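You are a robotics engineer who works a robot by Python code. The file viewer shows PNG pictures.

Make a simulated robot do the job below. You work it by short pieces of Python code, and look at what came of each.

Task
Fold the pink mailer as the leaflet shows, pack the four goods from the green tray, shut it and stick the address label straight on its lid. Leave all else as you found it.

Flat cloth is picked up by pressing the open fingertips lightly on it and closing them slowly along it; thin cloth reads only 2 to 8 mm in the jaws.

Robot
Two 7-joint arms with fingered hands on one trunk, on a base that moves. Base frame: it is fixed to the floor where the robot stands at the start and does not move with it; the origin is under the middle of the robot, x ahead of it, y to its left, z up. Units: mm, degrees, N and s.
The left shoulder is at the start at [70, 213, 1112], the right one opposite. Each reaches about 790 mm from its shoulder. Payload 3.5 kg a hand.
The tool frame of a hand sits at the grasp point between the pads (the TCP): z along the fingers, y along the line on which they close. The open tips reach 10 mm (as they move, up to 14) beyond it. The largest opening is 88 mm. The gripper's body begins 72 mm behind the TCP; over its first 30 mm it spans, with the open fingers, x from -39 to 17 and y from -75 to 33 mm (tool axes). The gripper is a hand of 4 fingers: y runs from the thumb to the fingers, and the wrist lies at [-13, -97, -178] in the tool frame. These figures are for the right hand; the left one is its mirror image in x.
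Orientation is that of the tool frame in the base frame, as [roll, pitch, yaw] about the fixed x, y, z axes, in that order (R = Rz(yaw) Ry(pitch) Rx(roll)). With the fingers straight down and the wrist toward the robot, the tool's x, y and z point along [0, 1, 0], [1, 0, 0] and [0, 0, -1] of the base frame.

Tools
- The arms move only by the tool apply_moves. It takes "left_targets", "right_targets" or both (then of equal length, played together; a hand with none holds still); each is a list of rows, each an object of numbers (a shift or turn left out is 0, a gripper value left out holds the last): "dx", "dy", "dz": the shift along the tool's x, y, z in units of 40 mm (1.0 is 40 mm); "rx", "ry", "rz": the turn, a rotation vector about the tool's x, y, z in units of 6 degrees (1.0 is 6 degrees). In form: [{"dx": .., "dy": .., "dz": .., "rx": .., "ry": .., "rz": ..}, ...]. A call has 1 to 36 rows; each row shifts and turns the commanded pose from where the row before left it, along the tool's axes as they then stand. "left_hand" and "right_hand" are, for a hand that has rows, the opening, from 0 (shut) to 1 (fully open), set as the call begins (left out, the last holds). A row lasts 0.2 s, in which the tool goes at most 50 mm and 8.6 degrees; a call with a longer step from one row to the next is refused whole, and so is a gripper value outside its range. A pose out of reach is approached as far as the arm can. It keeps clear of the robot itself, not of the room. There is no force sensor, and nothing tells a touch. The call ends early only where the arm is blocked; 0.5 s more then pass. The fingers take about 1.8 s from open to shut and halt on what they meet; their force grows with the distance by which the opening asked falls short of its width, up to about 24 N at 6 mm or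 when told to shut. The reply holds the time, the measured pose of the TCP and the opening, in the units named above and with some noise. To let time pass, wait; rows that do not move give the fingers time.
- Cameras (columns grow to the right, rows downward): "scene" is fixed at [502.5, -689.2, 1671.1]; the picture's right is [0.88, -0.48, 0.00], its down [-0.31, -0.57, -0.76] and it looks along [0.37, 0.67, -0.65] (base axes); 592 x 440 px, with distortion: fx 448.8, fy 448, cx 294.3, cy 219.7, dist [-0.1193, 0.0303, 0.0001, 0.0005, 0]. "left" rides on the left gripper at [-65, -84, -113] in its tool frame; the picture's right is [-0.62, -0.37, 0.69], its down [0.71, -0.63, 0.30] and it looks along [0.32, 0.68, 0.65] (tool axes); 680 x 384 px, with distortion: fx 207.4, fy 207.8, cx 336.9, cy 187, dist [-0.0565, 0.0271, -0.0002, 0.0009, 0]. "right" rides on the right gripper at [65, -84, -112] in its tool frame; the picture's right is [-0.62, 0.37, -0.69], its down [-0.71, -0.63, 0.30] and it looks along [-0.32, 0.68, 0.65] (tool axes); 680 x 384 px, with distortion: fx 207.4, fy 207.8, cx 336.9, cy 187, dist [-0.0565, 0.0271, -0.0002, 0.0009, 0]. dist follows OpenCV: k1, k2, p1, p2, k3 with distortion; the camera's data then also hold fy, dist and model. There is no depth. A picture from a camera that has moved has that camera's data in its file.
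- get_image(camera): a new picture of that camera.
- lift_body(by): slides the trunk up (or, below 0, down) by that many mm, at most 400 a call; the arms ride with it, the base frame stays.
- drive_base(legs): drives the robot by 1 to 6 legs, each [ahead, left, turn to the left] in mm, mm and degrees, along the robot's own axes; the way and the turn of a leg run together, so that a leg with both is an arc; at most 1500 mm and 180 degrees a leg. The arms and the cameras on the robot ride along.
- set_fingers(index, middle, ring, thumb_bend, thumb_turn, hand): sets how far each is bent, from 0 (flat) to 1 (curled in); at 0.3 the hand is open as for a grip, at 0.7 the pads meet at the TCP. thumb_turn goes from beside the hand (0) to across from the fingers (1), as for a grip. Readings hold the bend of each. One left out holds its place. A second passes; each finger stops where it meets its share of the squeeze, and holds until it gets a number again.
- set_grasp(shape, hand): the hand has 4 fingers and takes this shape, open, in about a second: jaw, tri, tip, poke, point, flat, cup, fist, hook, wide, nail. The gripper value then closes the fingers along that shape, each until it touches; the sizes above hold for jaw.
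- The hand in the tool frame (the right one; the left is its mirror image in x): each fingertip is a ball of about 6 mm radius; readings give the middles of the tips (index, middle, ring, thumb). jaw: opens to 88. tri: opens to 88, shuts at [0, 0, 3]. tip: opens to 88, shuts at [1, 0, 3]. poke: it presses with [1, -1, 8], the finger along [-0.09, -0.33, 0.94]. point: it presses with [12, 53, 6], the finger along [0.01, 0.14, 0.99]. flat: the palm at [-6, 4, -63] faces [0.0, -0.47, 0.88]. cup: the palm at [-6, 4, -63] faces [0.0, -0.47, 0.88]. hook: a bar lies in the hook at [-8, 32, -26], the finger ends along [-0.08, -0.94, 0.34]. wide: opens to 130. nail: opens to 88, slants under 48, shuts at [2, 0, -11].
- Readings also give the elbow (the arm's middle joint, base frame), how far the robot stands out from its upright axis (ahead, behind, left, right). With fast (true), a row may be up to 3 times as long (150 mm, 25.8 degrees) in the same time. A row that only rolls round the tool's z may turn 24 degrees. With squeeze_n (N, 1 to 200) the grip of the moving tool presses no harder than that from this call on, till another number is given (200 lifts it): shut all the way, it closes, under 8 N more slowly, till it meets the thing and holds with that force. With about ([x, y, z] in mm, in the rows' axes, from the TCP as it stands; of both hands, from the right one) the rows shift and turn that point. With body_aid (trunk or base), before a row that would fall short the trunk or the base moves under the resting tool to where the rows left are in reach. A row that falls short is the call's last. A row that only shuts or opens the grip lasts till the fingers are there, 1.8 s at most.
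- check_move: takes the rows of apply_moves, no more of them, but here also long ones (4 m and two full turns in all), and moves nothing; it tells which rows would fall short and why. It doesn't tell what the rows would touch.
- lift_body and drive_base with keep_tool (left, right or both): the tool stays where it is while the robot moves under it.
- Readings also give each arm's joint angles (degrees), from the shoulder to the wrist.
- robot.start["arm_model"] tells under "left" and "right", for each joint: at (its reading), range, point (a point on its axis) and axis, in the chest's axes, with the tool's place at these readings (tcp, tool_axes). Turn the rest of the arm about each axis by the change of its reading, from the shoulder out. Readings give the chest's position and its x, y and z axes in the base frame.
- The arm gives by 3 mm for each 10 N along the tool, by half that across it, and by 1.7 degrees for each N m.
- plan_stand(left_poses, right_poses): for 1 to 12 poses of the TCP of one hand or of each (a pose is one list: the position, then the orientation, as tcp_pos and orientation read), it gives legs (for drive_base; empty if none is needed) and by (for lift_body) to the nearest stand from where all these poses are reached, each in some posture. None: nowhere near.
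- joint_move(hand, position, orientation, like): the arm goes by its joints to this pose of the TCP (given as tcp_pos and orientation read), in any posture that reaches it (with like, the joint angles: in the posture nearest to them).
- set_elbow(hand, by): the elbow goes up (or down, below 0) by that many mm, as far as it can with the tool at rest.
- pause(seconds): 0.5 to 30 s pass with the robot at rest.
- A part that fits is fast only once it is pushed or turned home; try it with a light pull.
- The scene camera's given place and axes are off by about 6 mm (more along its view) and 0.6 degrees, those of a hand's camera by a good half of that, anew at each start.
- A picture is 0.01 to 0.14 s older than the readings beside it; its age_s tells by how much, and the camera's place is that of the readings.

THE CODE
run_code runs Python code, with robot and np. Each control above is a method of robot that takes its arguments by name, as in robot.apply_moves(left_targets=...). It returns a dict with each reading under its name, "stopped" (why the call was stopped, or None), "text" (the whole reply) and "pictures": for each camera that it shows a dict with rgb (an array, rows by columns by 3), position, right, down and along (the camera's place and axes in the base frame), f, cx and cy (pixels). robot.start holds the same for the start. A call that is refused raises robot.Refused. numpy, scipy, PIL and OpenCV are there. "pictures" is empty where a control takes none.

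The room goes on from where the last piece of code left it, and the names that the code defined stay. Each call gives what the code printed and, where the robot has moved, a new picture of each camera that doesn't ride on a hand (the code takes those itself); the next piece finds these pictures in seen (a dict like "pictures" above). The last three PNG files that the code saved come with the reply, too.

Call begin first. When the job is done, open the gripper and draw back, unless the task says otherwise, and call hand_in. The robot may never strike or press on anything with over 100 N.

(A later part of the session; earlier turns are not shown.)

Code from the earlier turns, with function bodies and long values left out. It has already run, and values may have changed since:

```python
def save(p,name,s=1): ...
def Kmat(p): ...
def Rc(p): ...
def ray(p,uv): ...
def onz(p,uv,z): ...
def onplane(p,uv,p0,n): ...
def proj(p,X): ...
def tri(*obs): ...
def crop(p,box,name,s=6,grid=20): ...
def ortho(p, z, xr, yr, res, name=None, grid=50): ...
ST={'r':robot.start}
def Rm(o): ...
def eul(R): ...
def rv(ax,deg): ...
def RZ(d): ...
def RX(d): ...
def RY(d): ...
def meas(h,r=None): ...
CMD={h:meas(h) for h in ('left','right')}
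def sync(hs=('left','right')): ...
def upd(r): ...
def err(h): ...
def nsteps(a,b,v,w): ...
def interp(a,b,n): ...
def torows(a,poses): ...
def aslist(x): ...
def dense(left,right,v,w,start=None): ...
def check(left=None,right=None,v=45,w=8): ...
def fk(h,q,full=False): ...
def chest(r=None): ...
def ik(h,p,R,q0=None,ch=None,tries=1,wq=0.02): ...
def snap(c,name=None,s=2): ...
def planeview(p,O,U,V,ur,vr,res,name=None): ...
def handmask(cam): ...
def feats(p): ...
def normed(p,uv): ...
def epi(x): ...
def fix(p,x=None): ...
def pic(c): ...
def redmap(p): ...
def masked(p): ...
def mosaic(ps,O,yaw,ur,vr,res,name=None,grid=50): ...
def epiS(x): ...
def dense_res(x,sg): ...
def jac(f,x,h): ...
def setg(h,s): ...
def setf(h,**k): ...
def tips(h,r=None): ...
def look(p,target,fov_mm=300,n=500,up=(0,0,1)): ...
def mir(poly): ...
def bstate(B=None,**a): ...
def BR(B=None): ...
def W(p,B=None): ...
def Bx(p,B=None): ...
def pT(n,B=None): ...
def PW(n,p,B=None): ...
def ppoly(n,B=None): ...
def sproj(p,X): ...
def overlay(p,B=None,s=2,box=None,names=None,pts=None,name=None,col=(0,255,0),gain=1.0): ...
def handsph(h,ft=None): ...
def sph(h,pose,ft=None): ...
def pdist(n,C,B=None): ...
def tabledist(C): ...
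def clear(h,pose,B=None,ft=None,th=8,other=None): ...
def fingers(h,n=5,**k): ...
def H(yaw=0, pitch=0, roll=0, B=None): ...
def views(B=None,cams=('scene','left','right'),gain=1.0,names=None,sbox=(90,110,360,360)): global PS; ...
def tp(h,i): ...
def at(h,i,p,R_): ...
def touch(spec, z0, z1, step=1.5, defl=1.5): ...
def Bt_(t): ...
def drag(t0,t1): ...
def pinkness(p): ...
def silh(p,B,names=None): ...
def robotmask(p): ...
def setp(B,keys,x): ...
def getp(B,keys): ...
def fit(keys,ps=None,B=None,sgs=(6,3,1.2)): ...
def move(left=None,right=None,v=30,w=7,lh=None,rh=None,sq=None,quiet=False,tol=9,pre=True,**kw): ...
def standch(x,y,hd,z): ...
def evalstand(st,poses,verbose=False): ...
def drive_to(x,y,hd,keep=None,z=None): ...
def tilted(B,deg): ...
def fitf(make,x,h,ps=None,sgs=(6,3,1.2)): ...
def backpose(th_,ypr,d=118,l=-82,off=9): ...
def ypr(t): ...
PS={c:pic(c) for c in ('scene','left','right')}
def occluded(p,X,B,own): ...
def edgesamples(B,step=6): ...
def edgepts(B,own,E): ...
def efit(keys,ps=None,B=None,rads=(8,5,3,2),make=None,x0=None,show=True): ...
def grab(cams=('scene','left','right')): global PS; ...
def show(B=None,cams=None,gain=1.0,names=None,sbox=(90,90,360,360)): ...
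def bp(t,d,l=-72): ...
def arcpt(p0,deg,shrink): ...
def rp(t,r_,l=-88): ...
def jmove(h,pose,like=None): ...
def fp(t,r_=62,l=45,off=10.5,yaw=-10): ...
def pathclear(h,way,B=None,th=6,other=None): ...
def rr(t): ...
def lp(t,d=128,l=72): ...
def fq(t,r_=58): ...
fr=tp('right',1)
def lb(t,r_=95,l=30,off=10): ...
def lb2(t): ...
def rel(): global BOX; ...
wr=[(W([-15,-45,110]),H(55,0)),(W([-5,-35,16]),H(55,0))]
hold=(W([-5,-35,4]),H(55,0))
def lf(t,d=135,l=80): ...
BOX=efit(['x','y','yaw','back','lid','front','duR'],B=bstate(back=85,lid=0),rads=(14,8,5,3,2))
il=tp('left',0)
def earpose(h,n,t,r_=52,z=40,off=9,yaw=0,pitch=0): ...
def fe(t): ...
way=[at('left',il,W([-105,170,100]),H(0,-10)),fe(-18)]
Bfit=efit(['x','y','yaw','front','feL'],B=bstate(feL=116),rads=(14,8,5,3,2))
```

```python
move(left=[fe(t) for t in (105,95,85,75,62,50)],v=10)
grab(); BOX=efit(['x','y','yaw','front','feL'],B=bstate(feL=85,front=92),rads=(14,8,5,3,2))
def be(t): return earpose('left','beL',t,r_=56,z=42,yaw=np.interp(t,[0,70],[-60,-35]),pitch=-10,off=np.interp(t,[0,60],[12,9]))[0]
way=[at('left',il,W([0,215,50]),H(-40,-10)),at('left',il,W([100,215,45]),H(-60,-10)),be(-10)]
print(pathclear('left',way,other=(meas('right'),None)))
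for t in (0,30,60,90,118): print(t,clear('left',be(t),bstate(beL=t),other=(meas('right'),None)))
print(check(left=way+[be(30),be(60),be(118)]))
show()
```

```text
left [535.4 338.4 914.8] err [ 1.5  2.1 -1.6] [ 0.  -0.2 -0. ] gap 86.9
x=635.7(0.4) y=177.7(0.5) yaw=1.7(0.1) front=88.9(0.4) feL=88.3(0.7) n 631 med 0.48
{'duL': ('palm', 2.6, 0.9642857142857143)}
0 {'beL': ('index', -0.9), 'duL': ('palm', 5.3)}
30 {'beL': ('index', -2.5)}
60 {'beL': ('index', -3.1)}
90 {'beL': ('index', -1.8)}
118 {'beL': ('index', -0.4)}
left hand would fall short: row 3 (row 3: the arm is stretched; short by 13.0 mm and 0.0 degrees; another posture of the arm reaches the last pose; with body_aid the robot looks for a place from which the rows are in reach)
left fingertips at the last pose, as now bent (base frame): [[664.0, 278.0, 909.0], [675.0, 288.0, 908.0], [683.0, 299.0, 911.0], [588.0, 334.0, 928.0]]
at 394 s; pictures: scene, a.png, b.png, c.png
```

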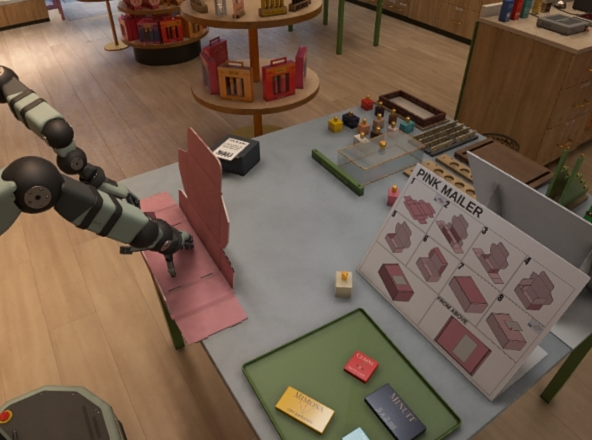

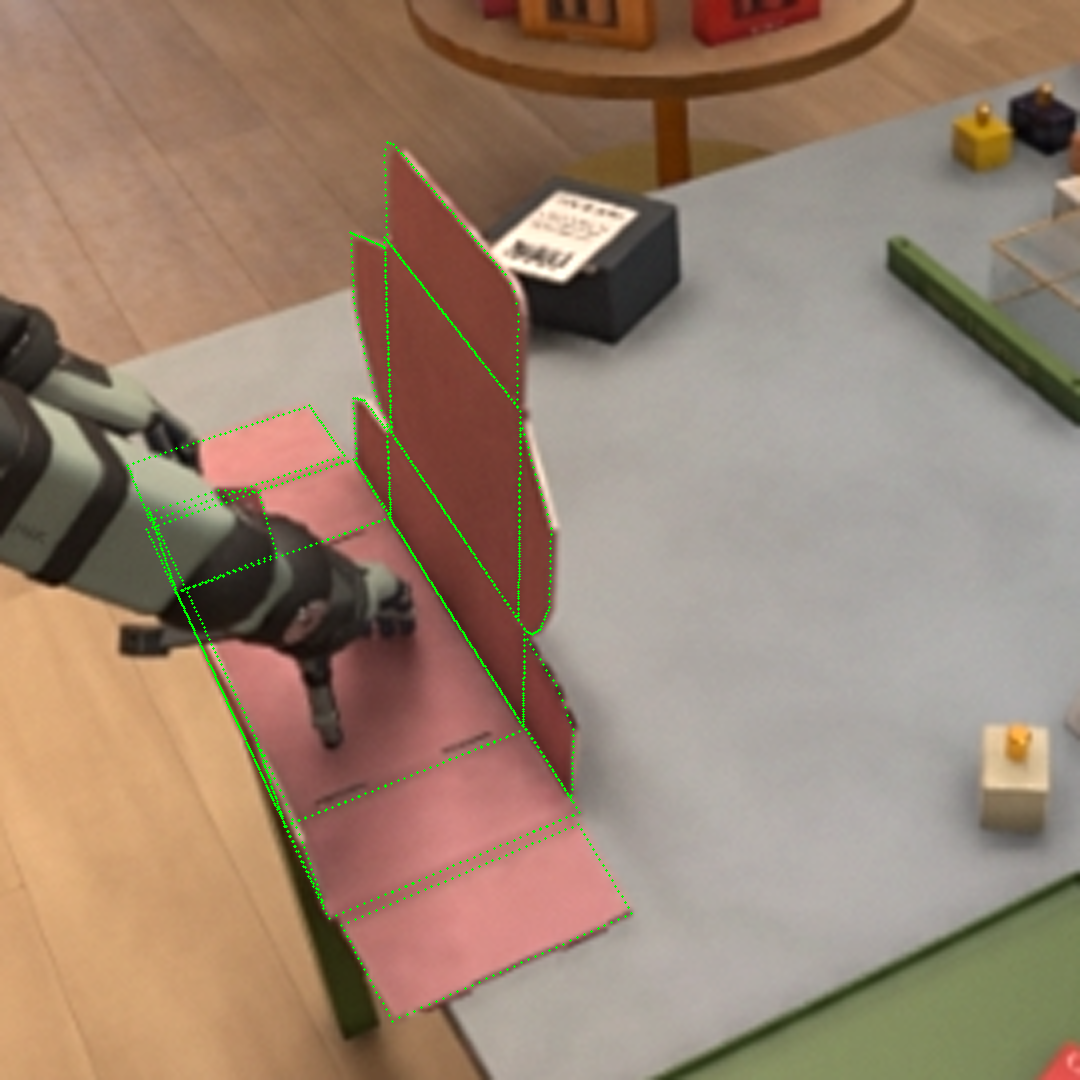

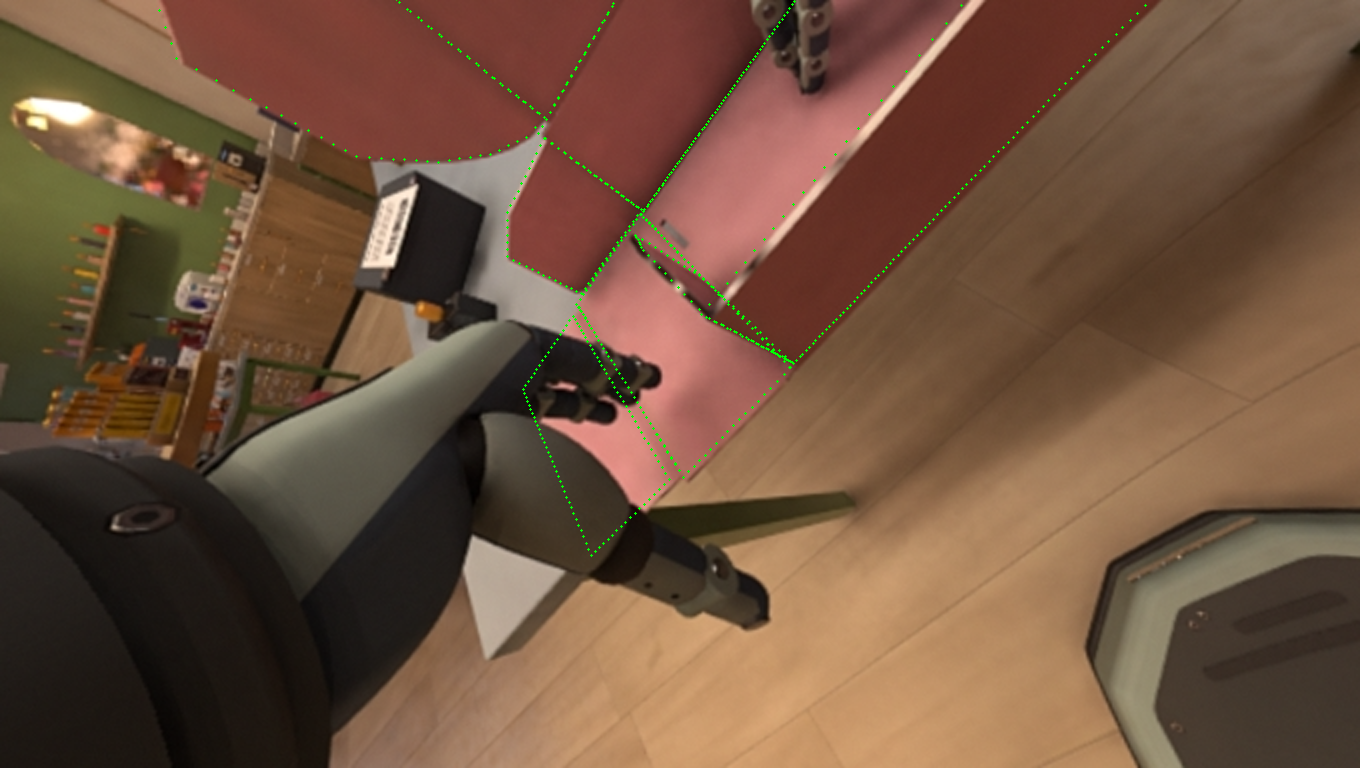

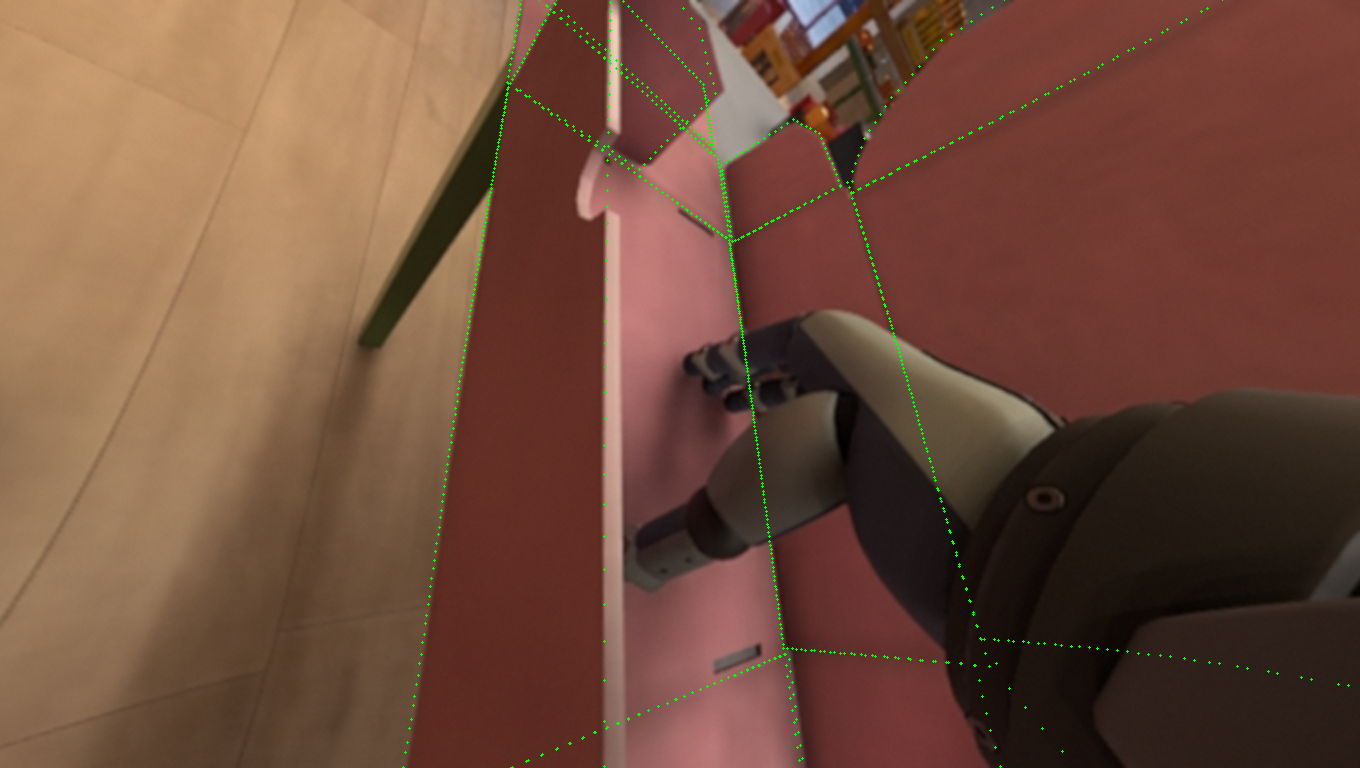

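```python
def be(t): return earpose('left','beL',t,r_=np.interp(t,[0,70],[60,54]),z=42,yaw=np.interp(t,[0,70],[-50,-35]),pitch=np.interp(t,[0,50],[0,-8]),off=np.interp(t,[0,60],[14,9]))[0]
way=[at('left',il,W([0,215,50]),H(-40,-5)),at('left',il,W([100,212,43]),H(-48,0)),be(-6)]
print(pathclear('left',way,other=(meas('right'),None)))
for t in (0,30,60,90,118): print(t,clear('left',be(t),bstate(beL=t),other=(meas('right'),None)))
move(left=way,v=20)
move(left=[be(t) for t in range(1,119,9)],v=9); print(Bx(tips('left'))[0],err('right'))
grab(); Bfit=efit(['x','y','yaw','back','beL'],B=bstate(beL=116,back=88),rads=(14,8,5,3,2))
move(left=[be(t) for t in (105,95,85,75,62,50)],v=10)
grab(); BOX=efit(['x','y','yaw','back','beL'],B=bstate(Bfit,beL=85),rads=(14,8,5,3,2)); show()
```

```text
{'beL': ('index', 5.0, 0.9615384615384616)}
0 {'beL': ('index', -0.6)}
30 {'beL': ('index', -1.5)}
60 {'beL': ('index', -3.0)}
90 {'beL': ('index', -1.6)}
118 {'beL': ('index', 0.2)}
left [707.5 396.1 902.7] err [ 1.5  2.9 -0.8] [-0.1  0.1 -0. ] gap 86.9
left [628.7 313.3 916.4] err [ 0.   6.5 -2.6] [-0.6  0.   0.9] gap 84.5
[ 25.6 107.7  45.2] (array([ 3.7, -0.1,  4.3]), array([ 0.6, -1.4, -0.5]))
x=645.8(0.7) y=168.2(1.2) yaw=7.2(0.3) back=98.3(0.4) beL=108.6(2.4) n 275 med 0.75
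left [652.1 369.9 917.1] err [ 1.7  1.4 -0.6] [ 0.2 -0.3 -0.1] gap 87.3
x=645.7(0.5) y=150.3(1.8) yaw=7.7(0.2) back=93.0(0.4) beL=64.4(2.5) n 277 med 0.8
at 410 s; pictures: scene, a.png, b.png, c.png
```

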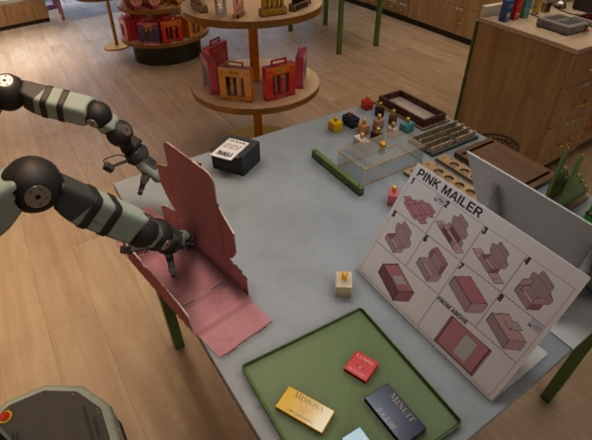

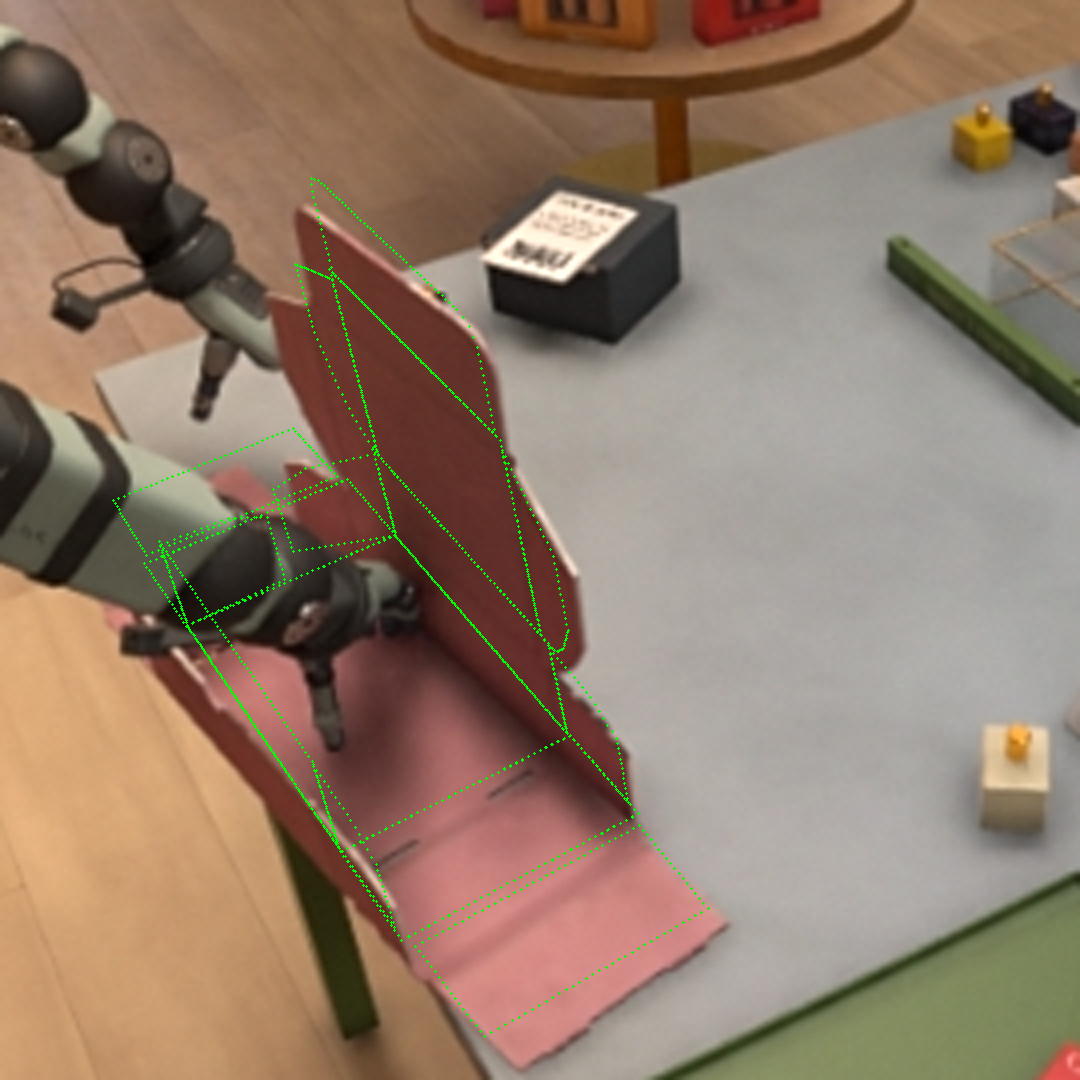

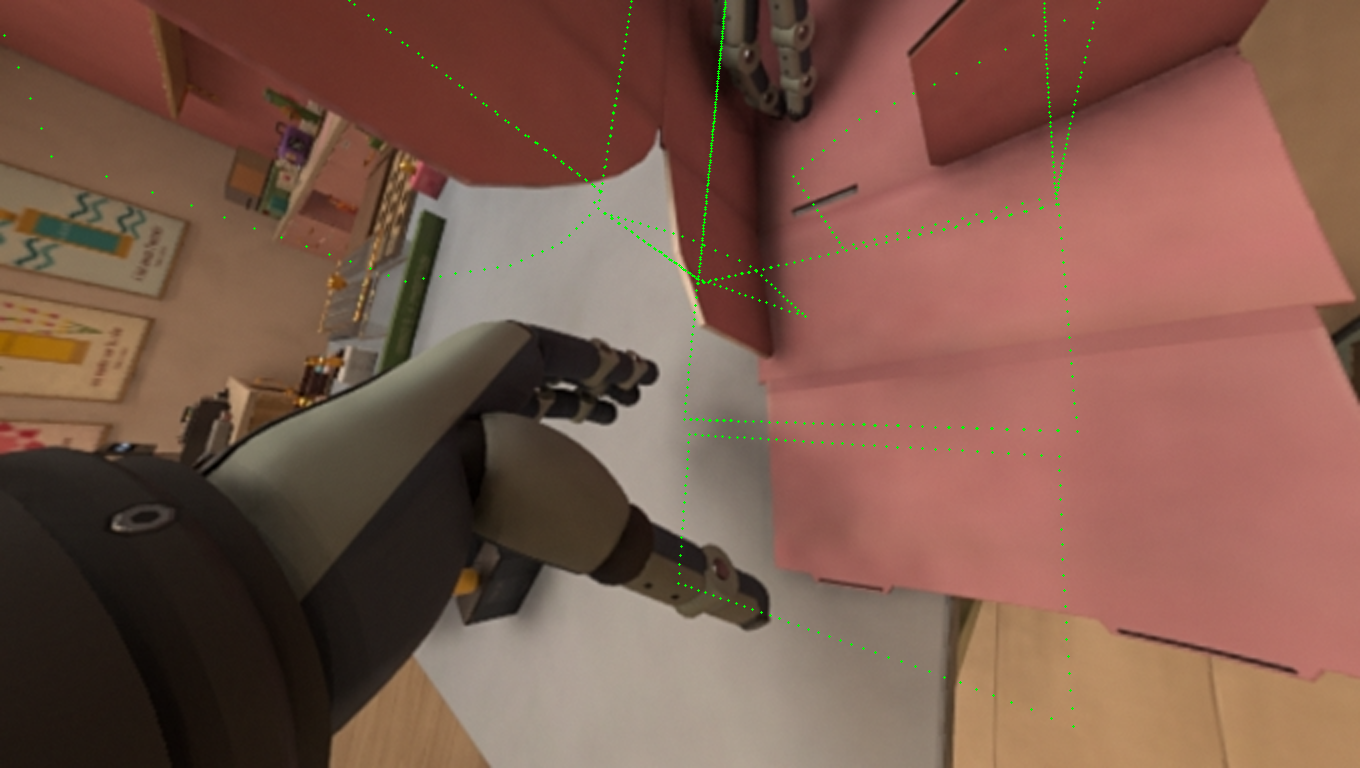

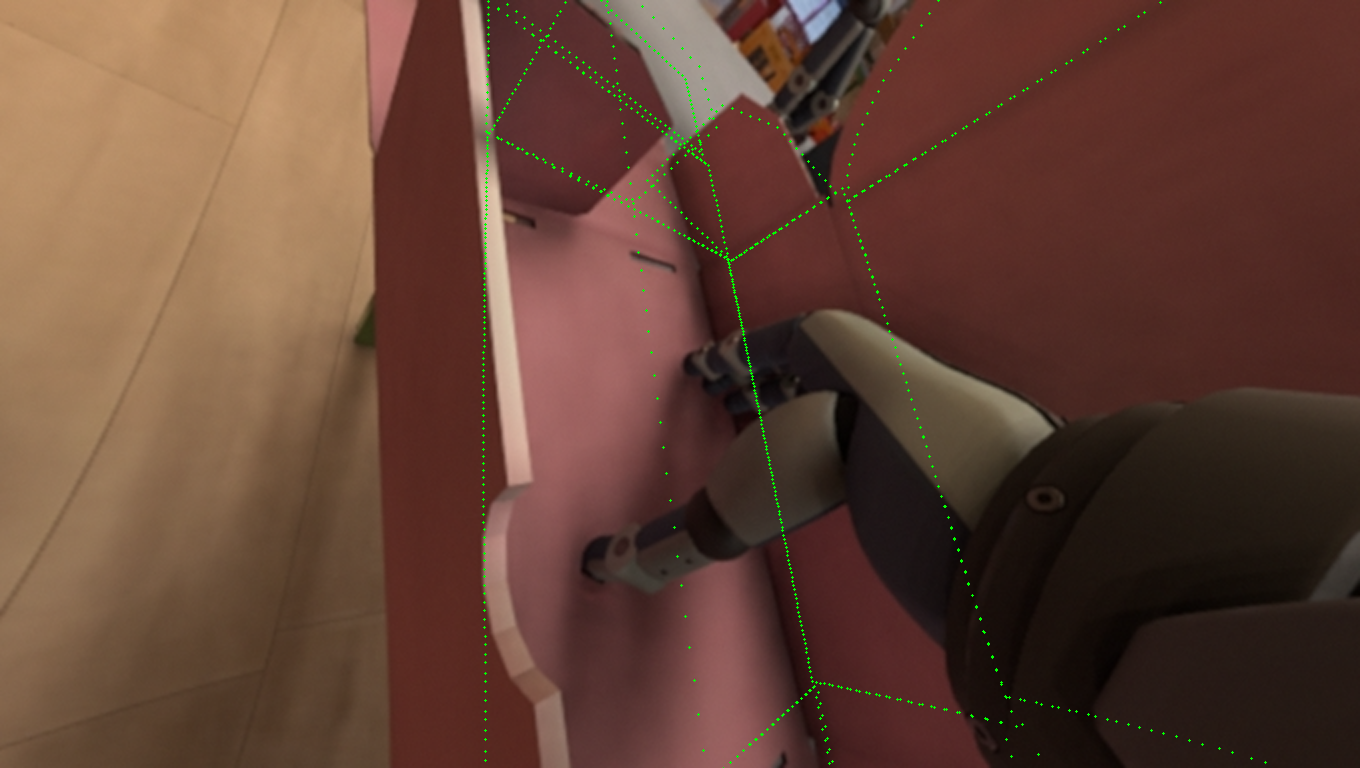

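```python
B_=bstate(beL=10,back=93,feL=88,front=89); B_['O']=np.array([630,125,861.5]);B_['yaw']=15
B_=fit(['x','y','yaw'],[PS['scene']],B=B_)
BOX=efit(['x','y','yaw','back','beL','feL','front','lid'],B=B_,rads=(14,8,5,3,2)); show(); print(Bx(tips('right')),Bx(tips('left')))
```

```text
{'x': 630.3, 'y': 123.1, 'yaw': 12.2} res 2676.1
x=625.1(0.3) y=122.7(0.4) yaw=13.1(0.1) back=91.3(0.7) beL=8.3(0.8) feL=90.1(0.8) front=90.9(0.3) lid=-0.3(1.0) n 485 med 0.49
[[ 45.2  53.7   7.6]
 [ 56.4  45.7   6.3]
 [ 66.1  35.5   8.9]
 [-23.  -16.4   6.7]] [[109.5 193.1  46.7]
 [120.2 202.5  46.4]
 [131.  211.2  48.6]
 [ 51.2 273.6  61.5]]
at 410 s; pictures: a.png, b.png, c.png
```

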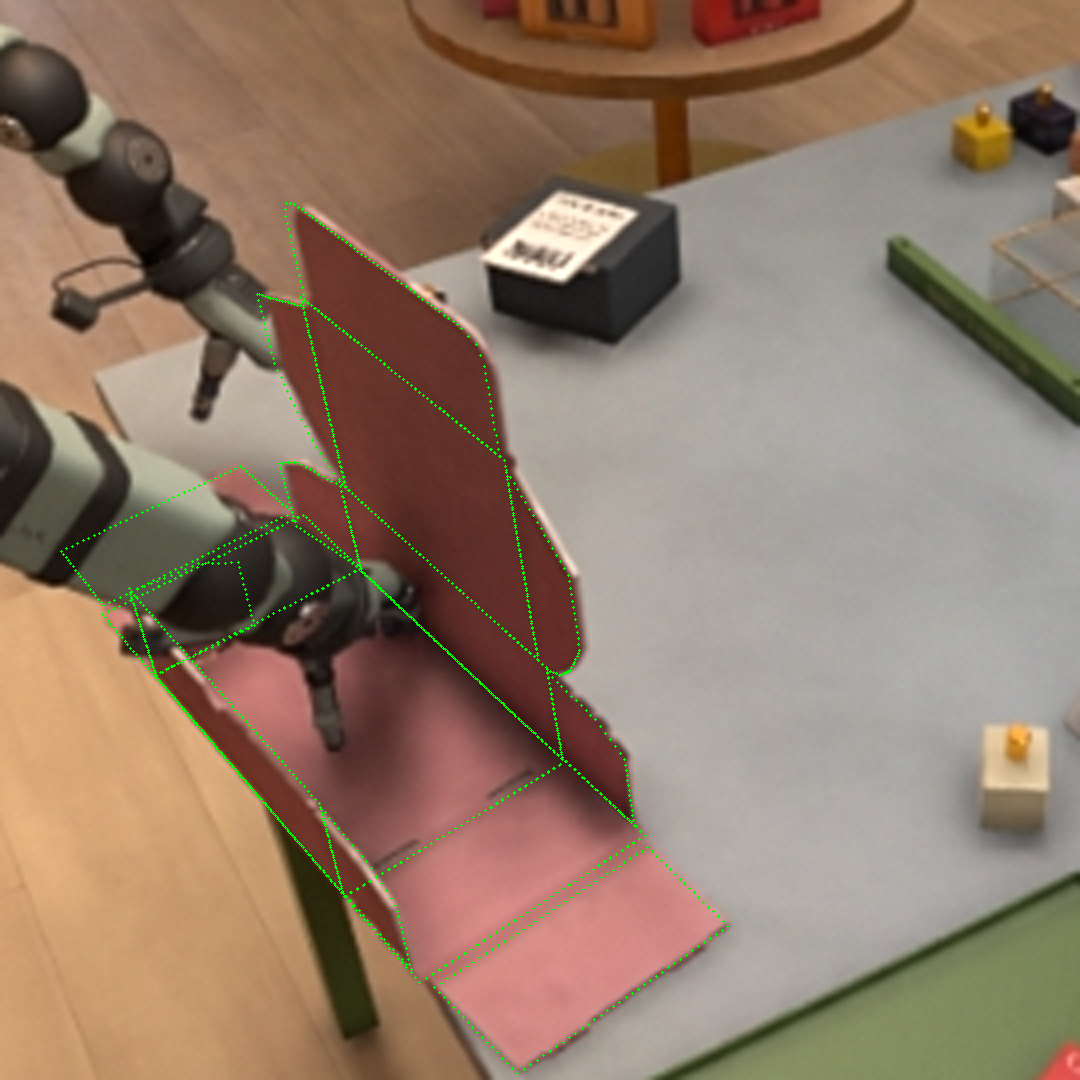

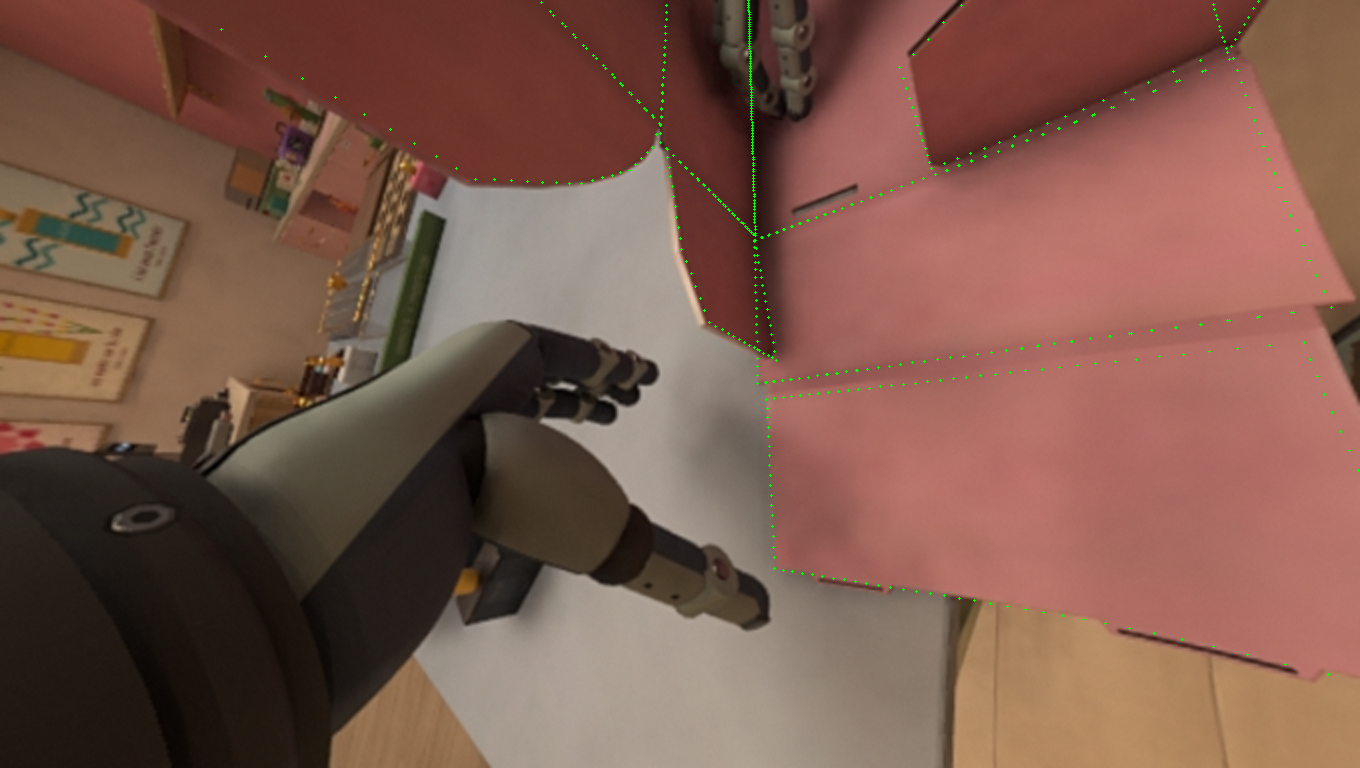

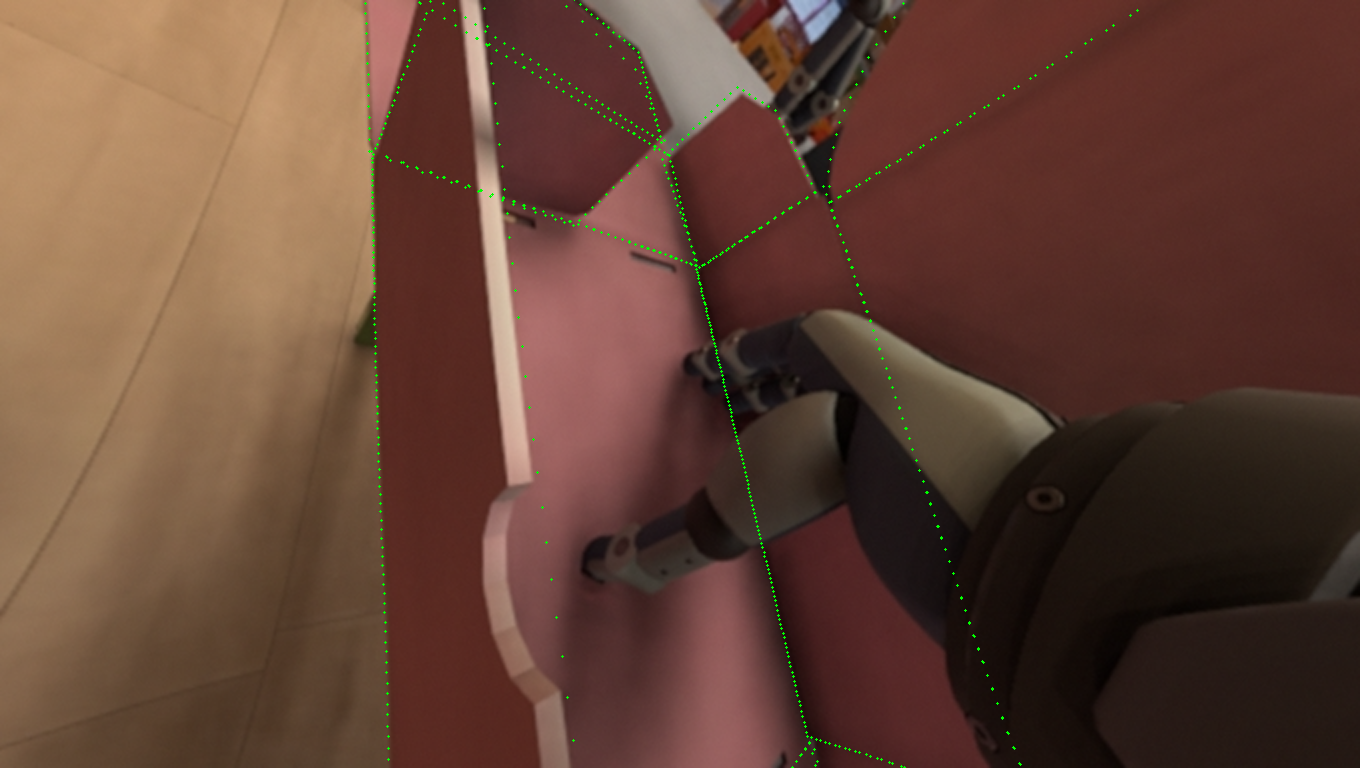

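```python
BOX['a']['lid']=0
def nudge(h,d,**k): return move(**{h:(CMD[h][0]+np.array(d,float),CMD[h][1])},**k)
nudge('right',[0,0,-3],v=3,tol=12); print(Bx(tips('right')))
def be(t): return earpose('left','beL',t,r_=np.interp(t,[10,70],[58,54]),z=28,yaw=np.interp(t,[10,70],[-62,-45]),pitch=np.interp(t,[10,50],[0,-8]),off=np.interp(t,[10,60],[14,10]))[0]
for t in (10,30,60,90,118): print(t,clear('left',be(t),bstate(beL=t),other=(meas('right'),None)))
print(pathclear('left',[be(-5)]))
move(left=be(-5),v=12)
move(left=[be(t) for t in range(5,56,10)],v=7); print(Bx(tips('left'))[0],err('right'))
grab(); Bfit=efit(['x','y','yaw','back','beL'],B=bstate(beL=50),rads=(14,8,5,3,2)); show(Bfit)
```

```text
right [634.9 143.6 870.3] err [4.4 1.6 7.8] [ 0.8 -1.3 -0.3] gap 77.9
[[ 46.2  54.7   7.7]
 [ 56.8  46.1   6.6]
 [ 67.   36.5   9. ]
 [-21.6 -14.    6.9]]
10 {'beL': ('index1', 1.1)}
30 {'beL': ('index1', 1.0)}
60 {'beL': ('index1', -0.9)}
90 {'beL': ('index1', -0.2)}
118 {'beL': ('index1', 0.5)}
{}
left [649.5 356.  892. ] err [-0.3  2.   0.1] [-0.  -0.1 -0. ] gap 87.4
left [590.5 317.9 896. ] err [ 1.3  1.  -1.5] [0.1 0.1 0. ] gap 85.1
[ 38.8 157.6  25.3] (array([4.2, 1.2, 7.9]), array([ 0.9, -1.3,  0. ]))
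x=626.0(0.2) y=122.9(0.5) yaw=13.1(0.1) back=94.1(0.2) beL=50.2(1.0) n 475 med 0.49
at 421 s; pictures: scene, a.png, b.png, c.png
```

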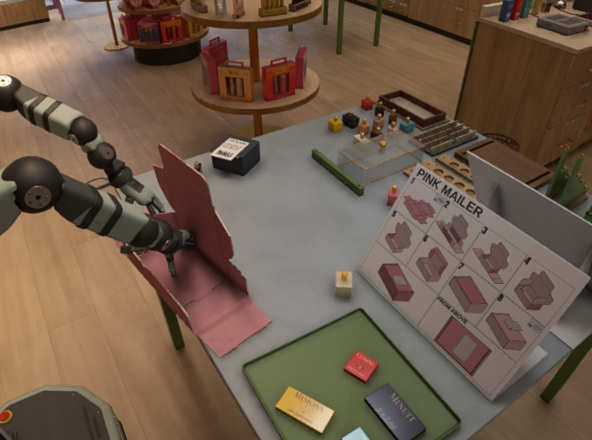

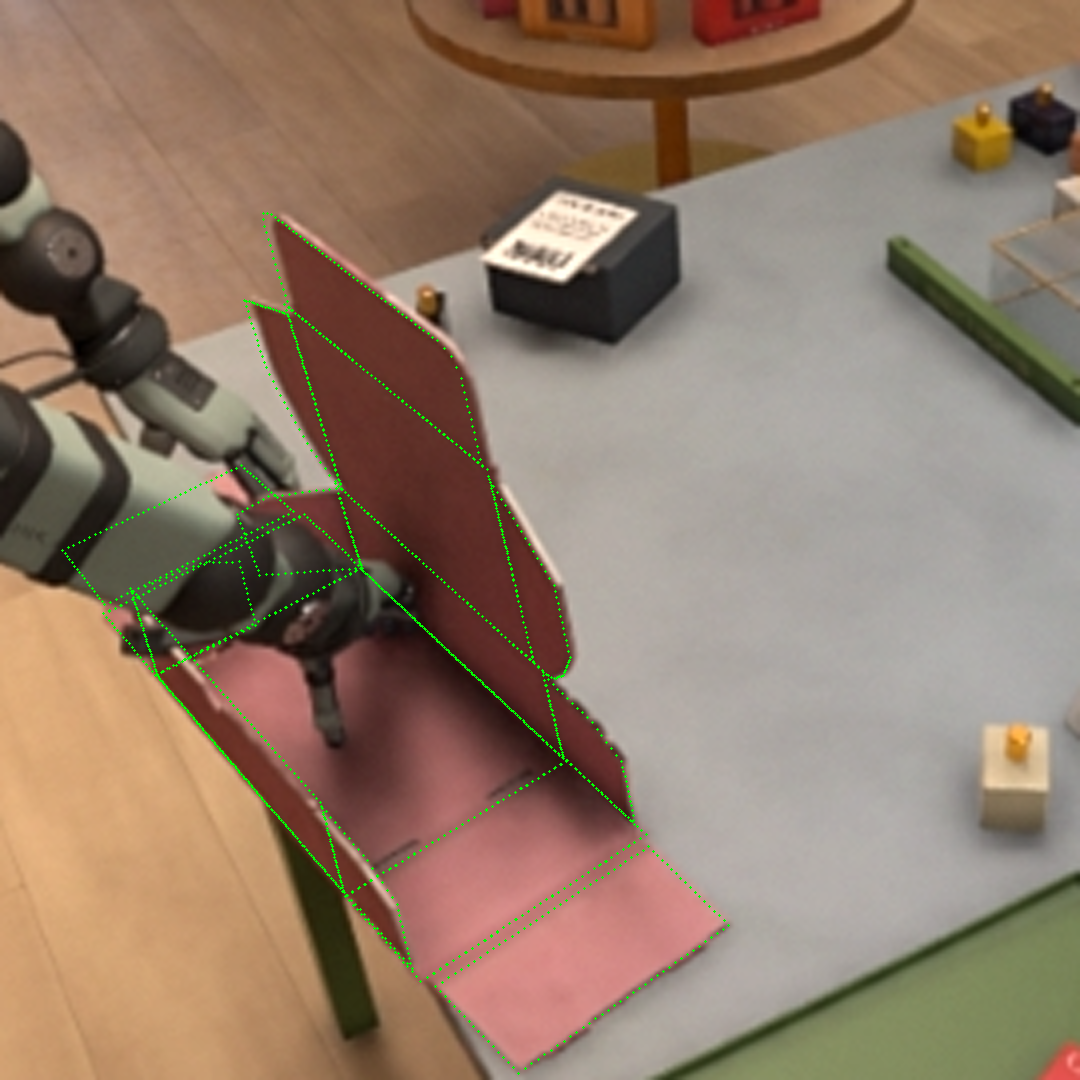

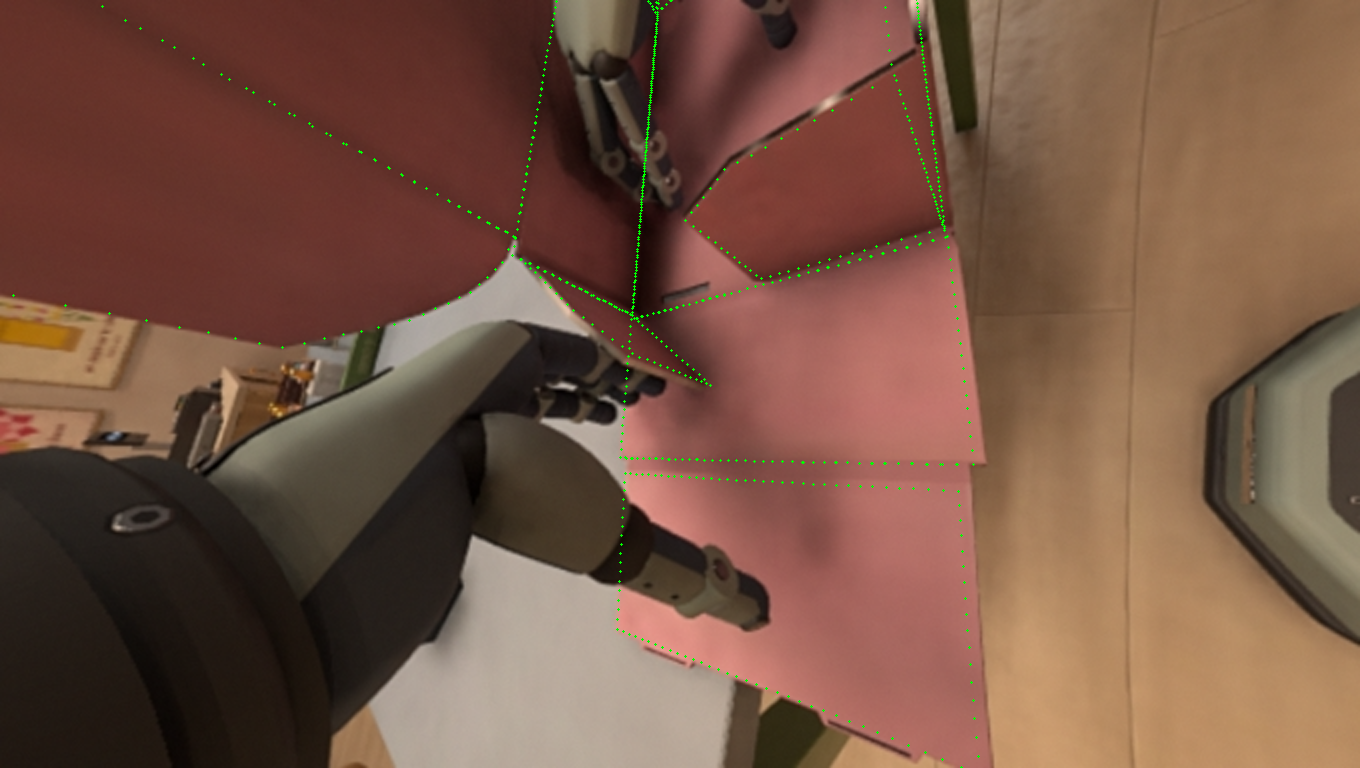

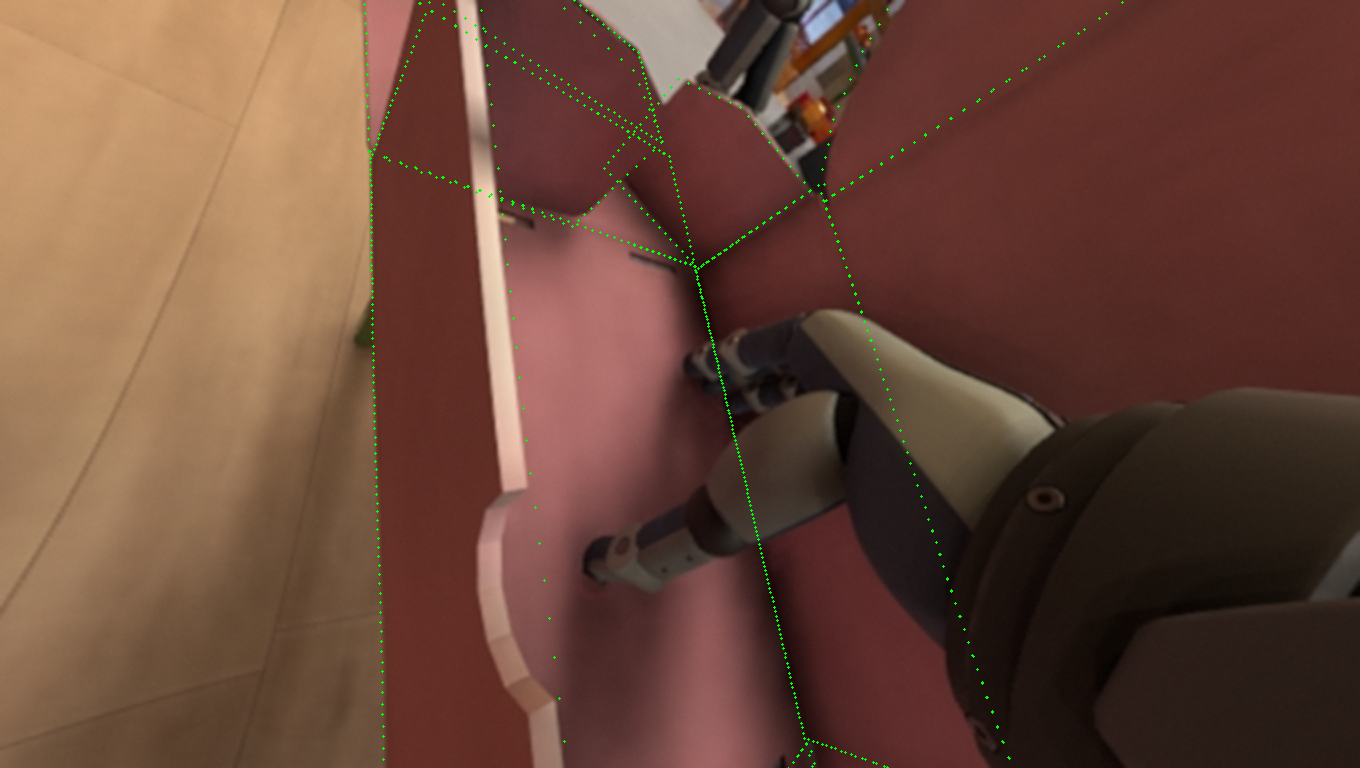

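```python
move(left=[be(t) for t in (65,75,85,95,105,114,122)],v=7); print(Bx(tips('left'))[0],err('right'))
grab(); Bfit=efit(['x','y','yaw','back','beL'],B=bstate(Bfit,beL=116),rads=(14,8,5,3,2))
move(left=[be(t) for t in (110,100,90,80,68,55)],v=10)
grab(); BOX=efit(['x','y','yaw','back','beL','feL','front'],B=bstate(Bfit,beL=88),rads=(14,8,5,3,2)); show()
```

```text
left [590.4 252.7 897.5] err [1.5 0.3 0.1] [-0.2  0.   0.2] gap 86.6
[26.6 97.  27.8] (array([4. , 1.2, 8. ]), array([ 0.6, -1.4,  0. ]))
x=624.8(0.2) y=122.7(0.5) yaw=13.2(0.1) back=90.1(0.2) beL=125.2(0.7) n 435 med 0.46
left [592.9 316.  895.2] err [ 3.3  0.  -1.7] [ 0.  -0.3 -0.1] gap 86.6
x=625.0(0.3) y=122.0(0.5) yaw=13.3(0.1) back=87.5(0.2) beL=94.5(0.8) feL=88.3(1.1) front=90.6(0.3) n 519 med 0.47
at 434 s; pictures: scene, a.png, b.png, c.png
```

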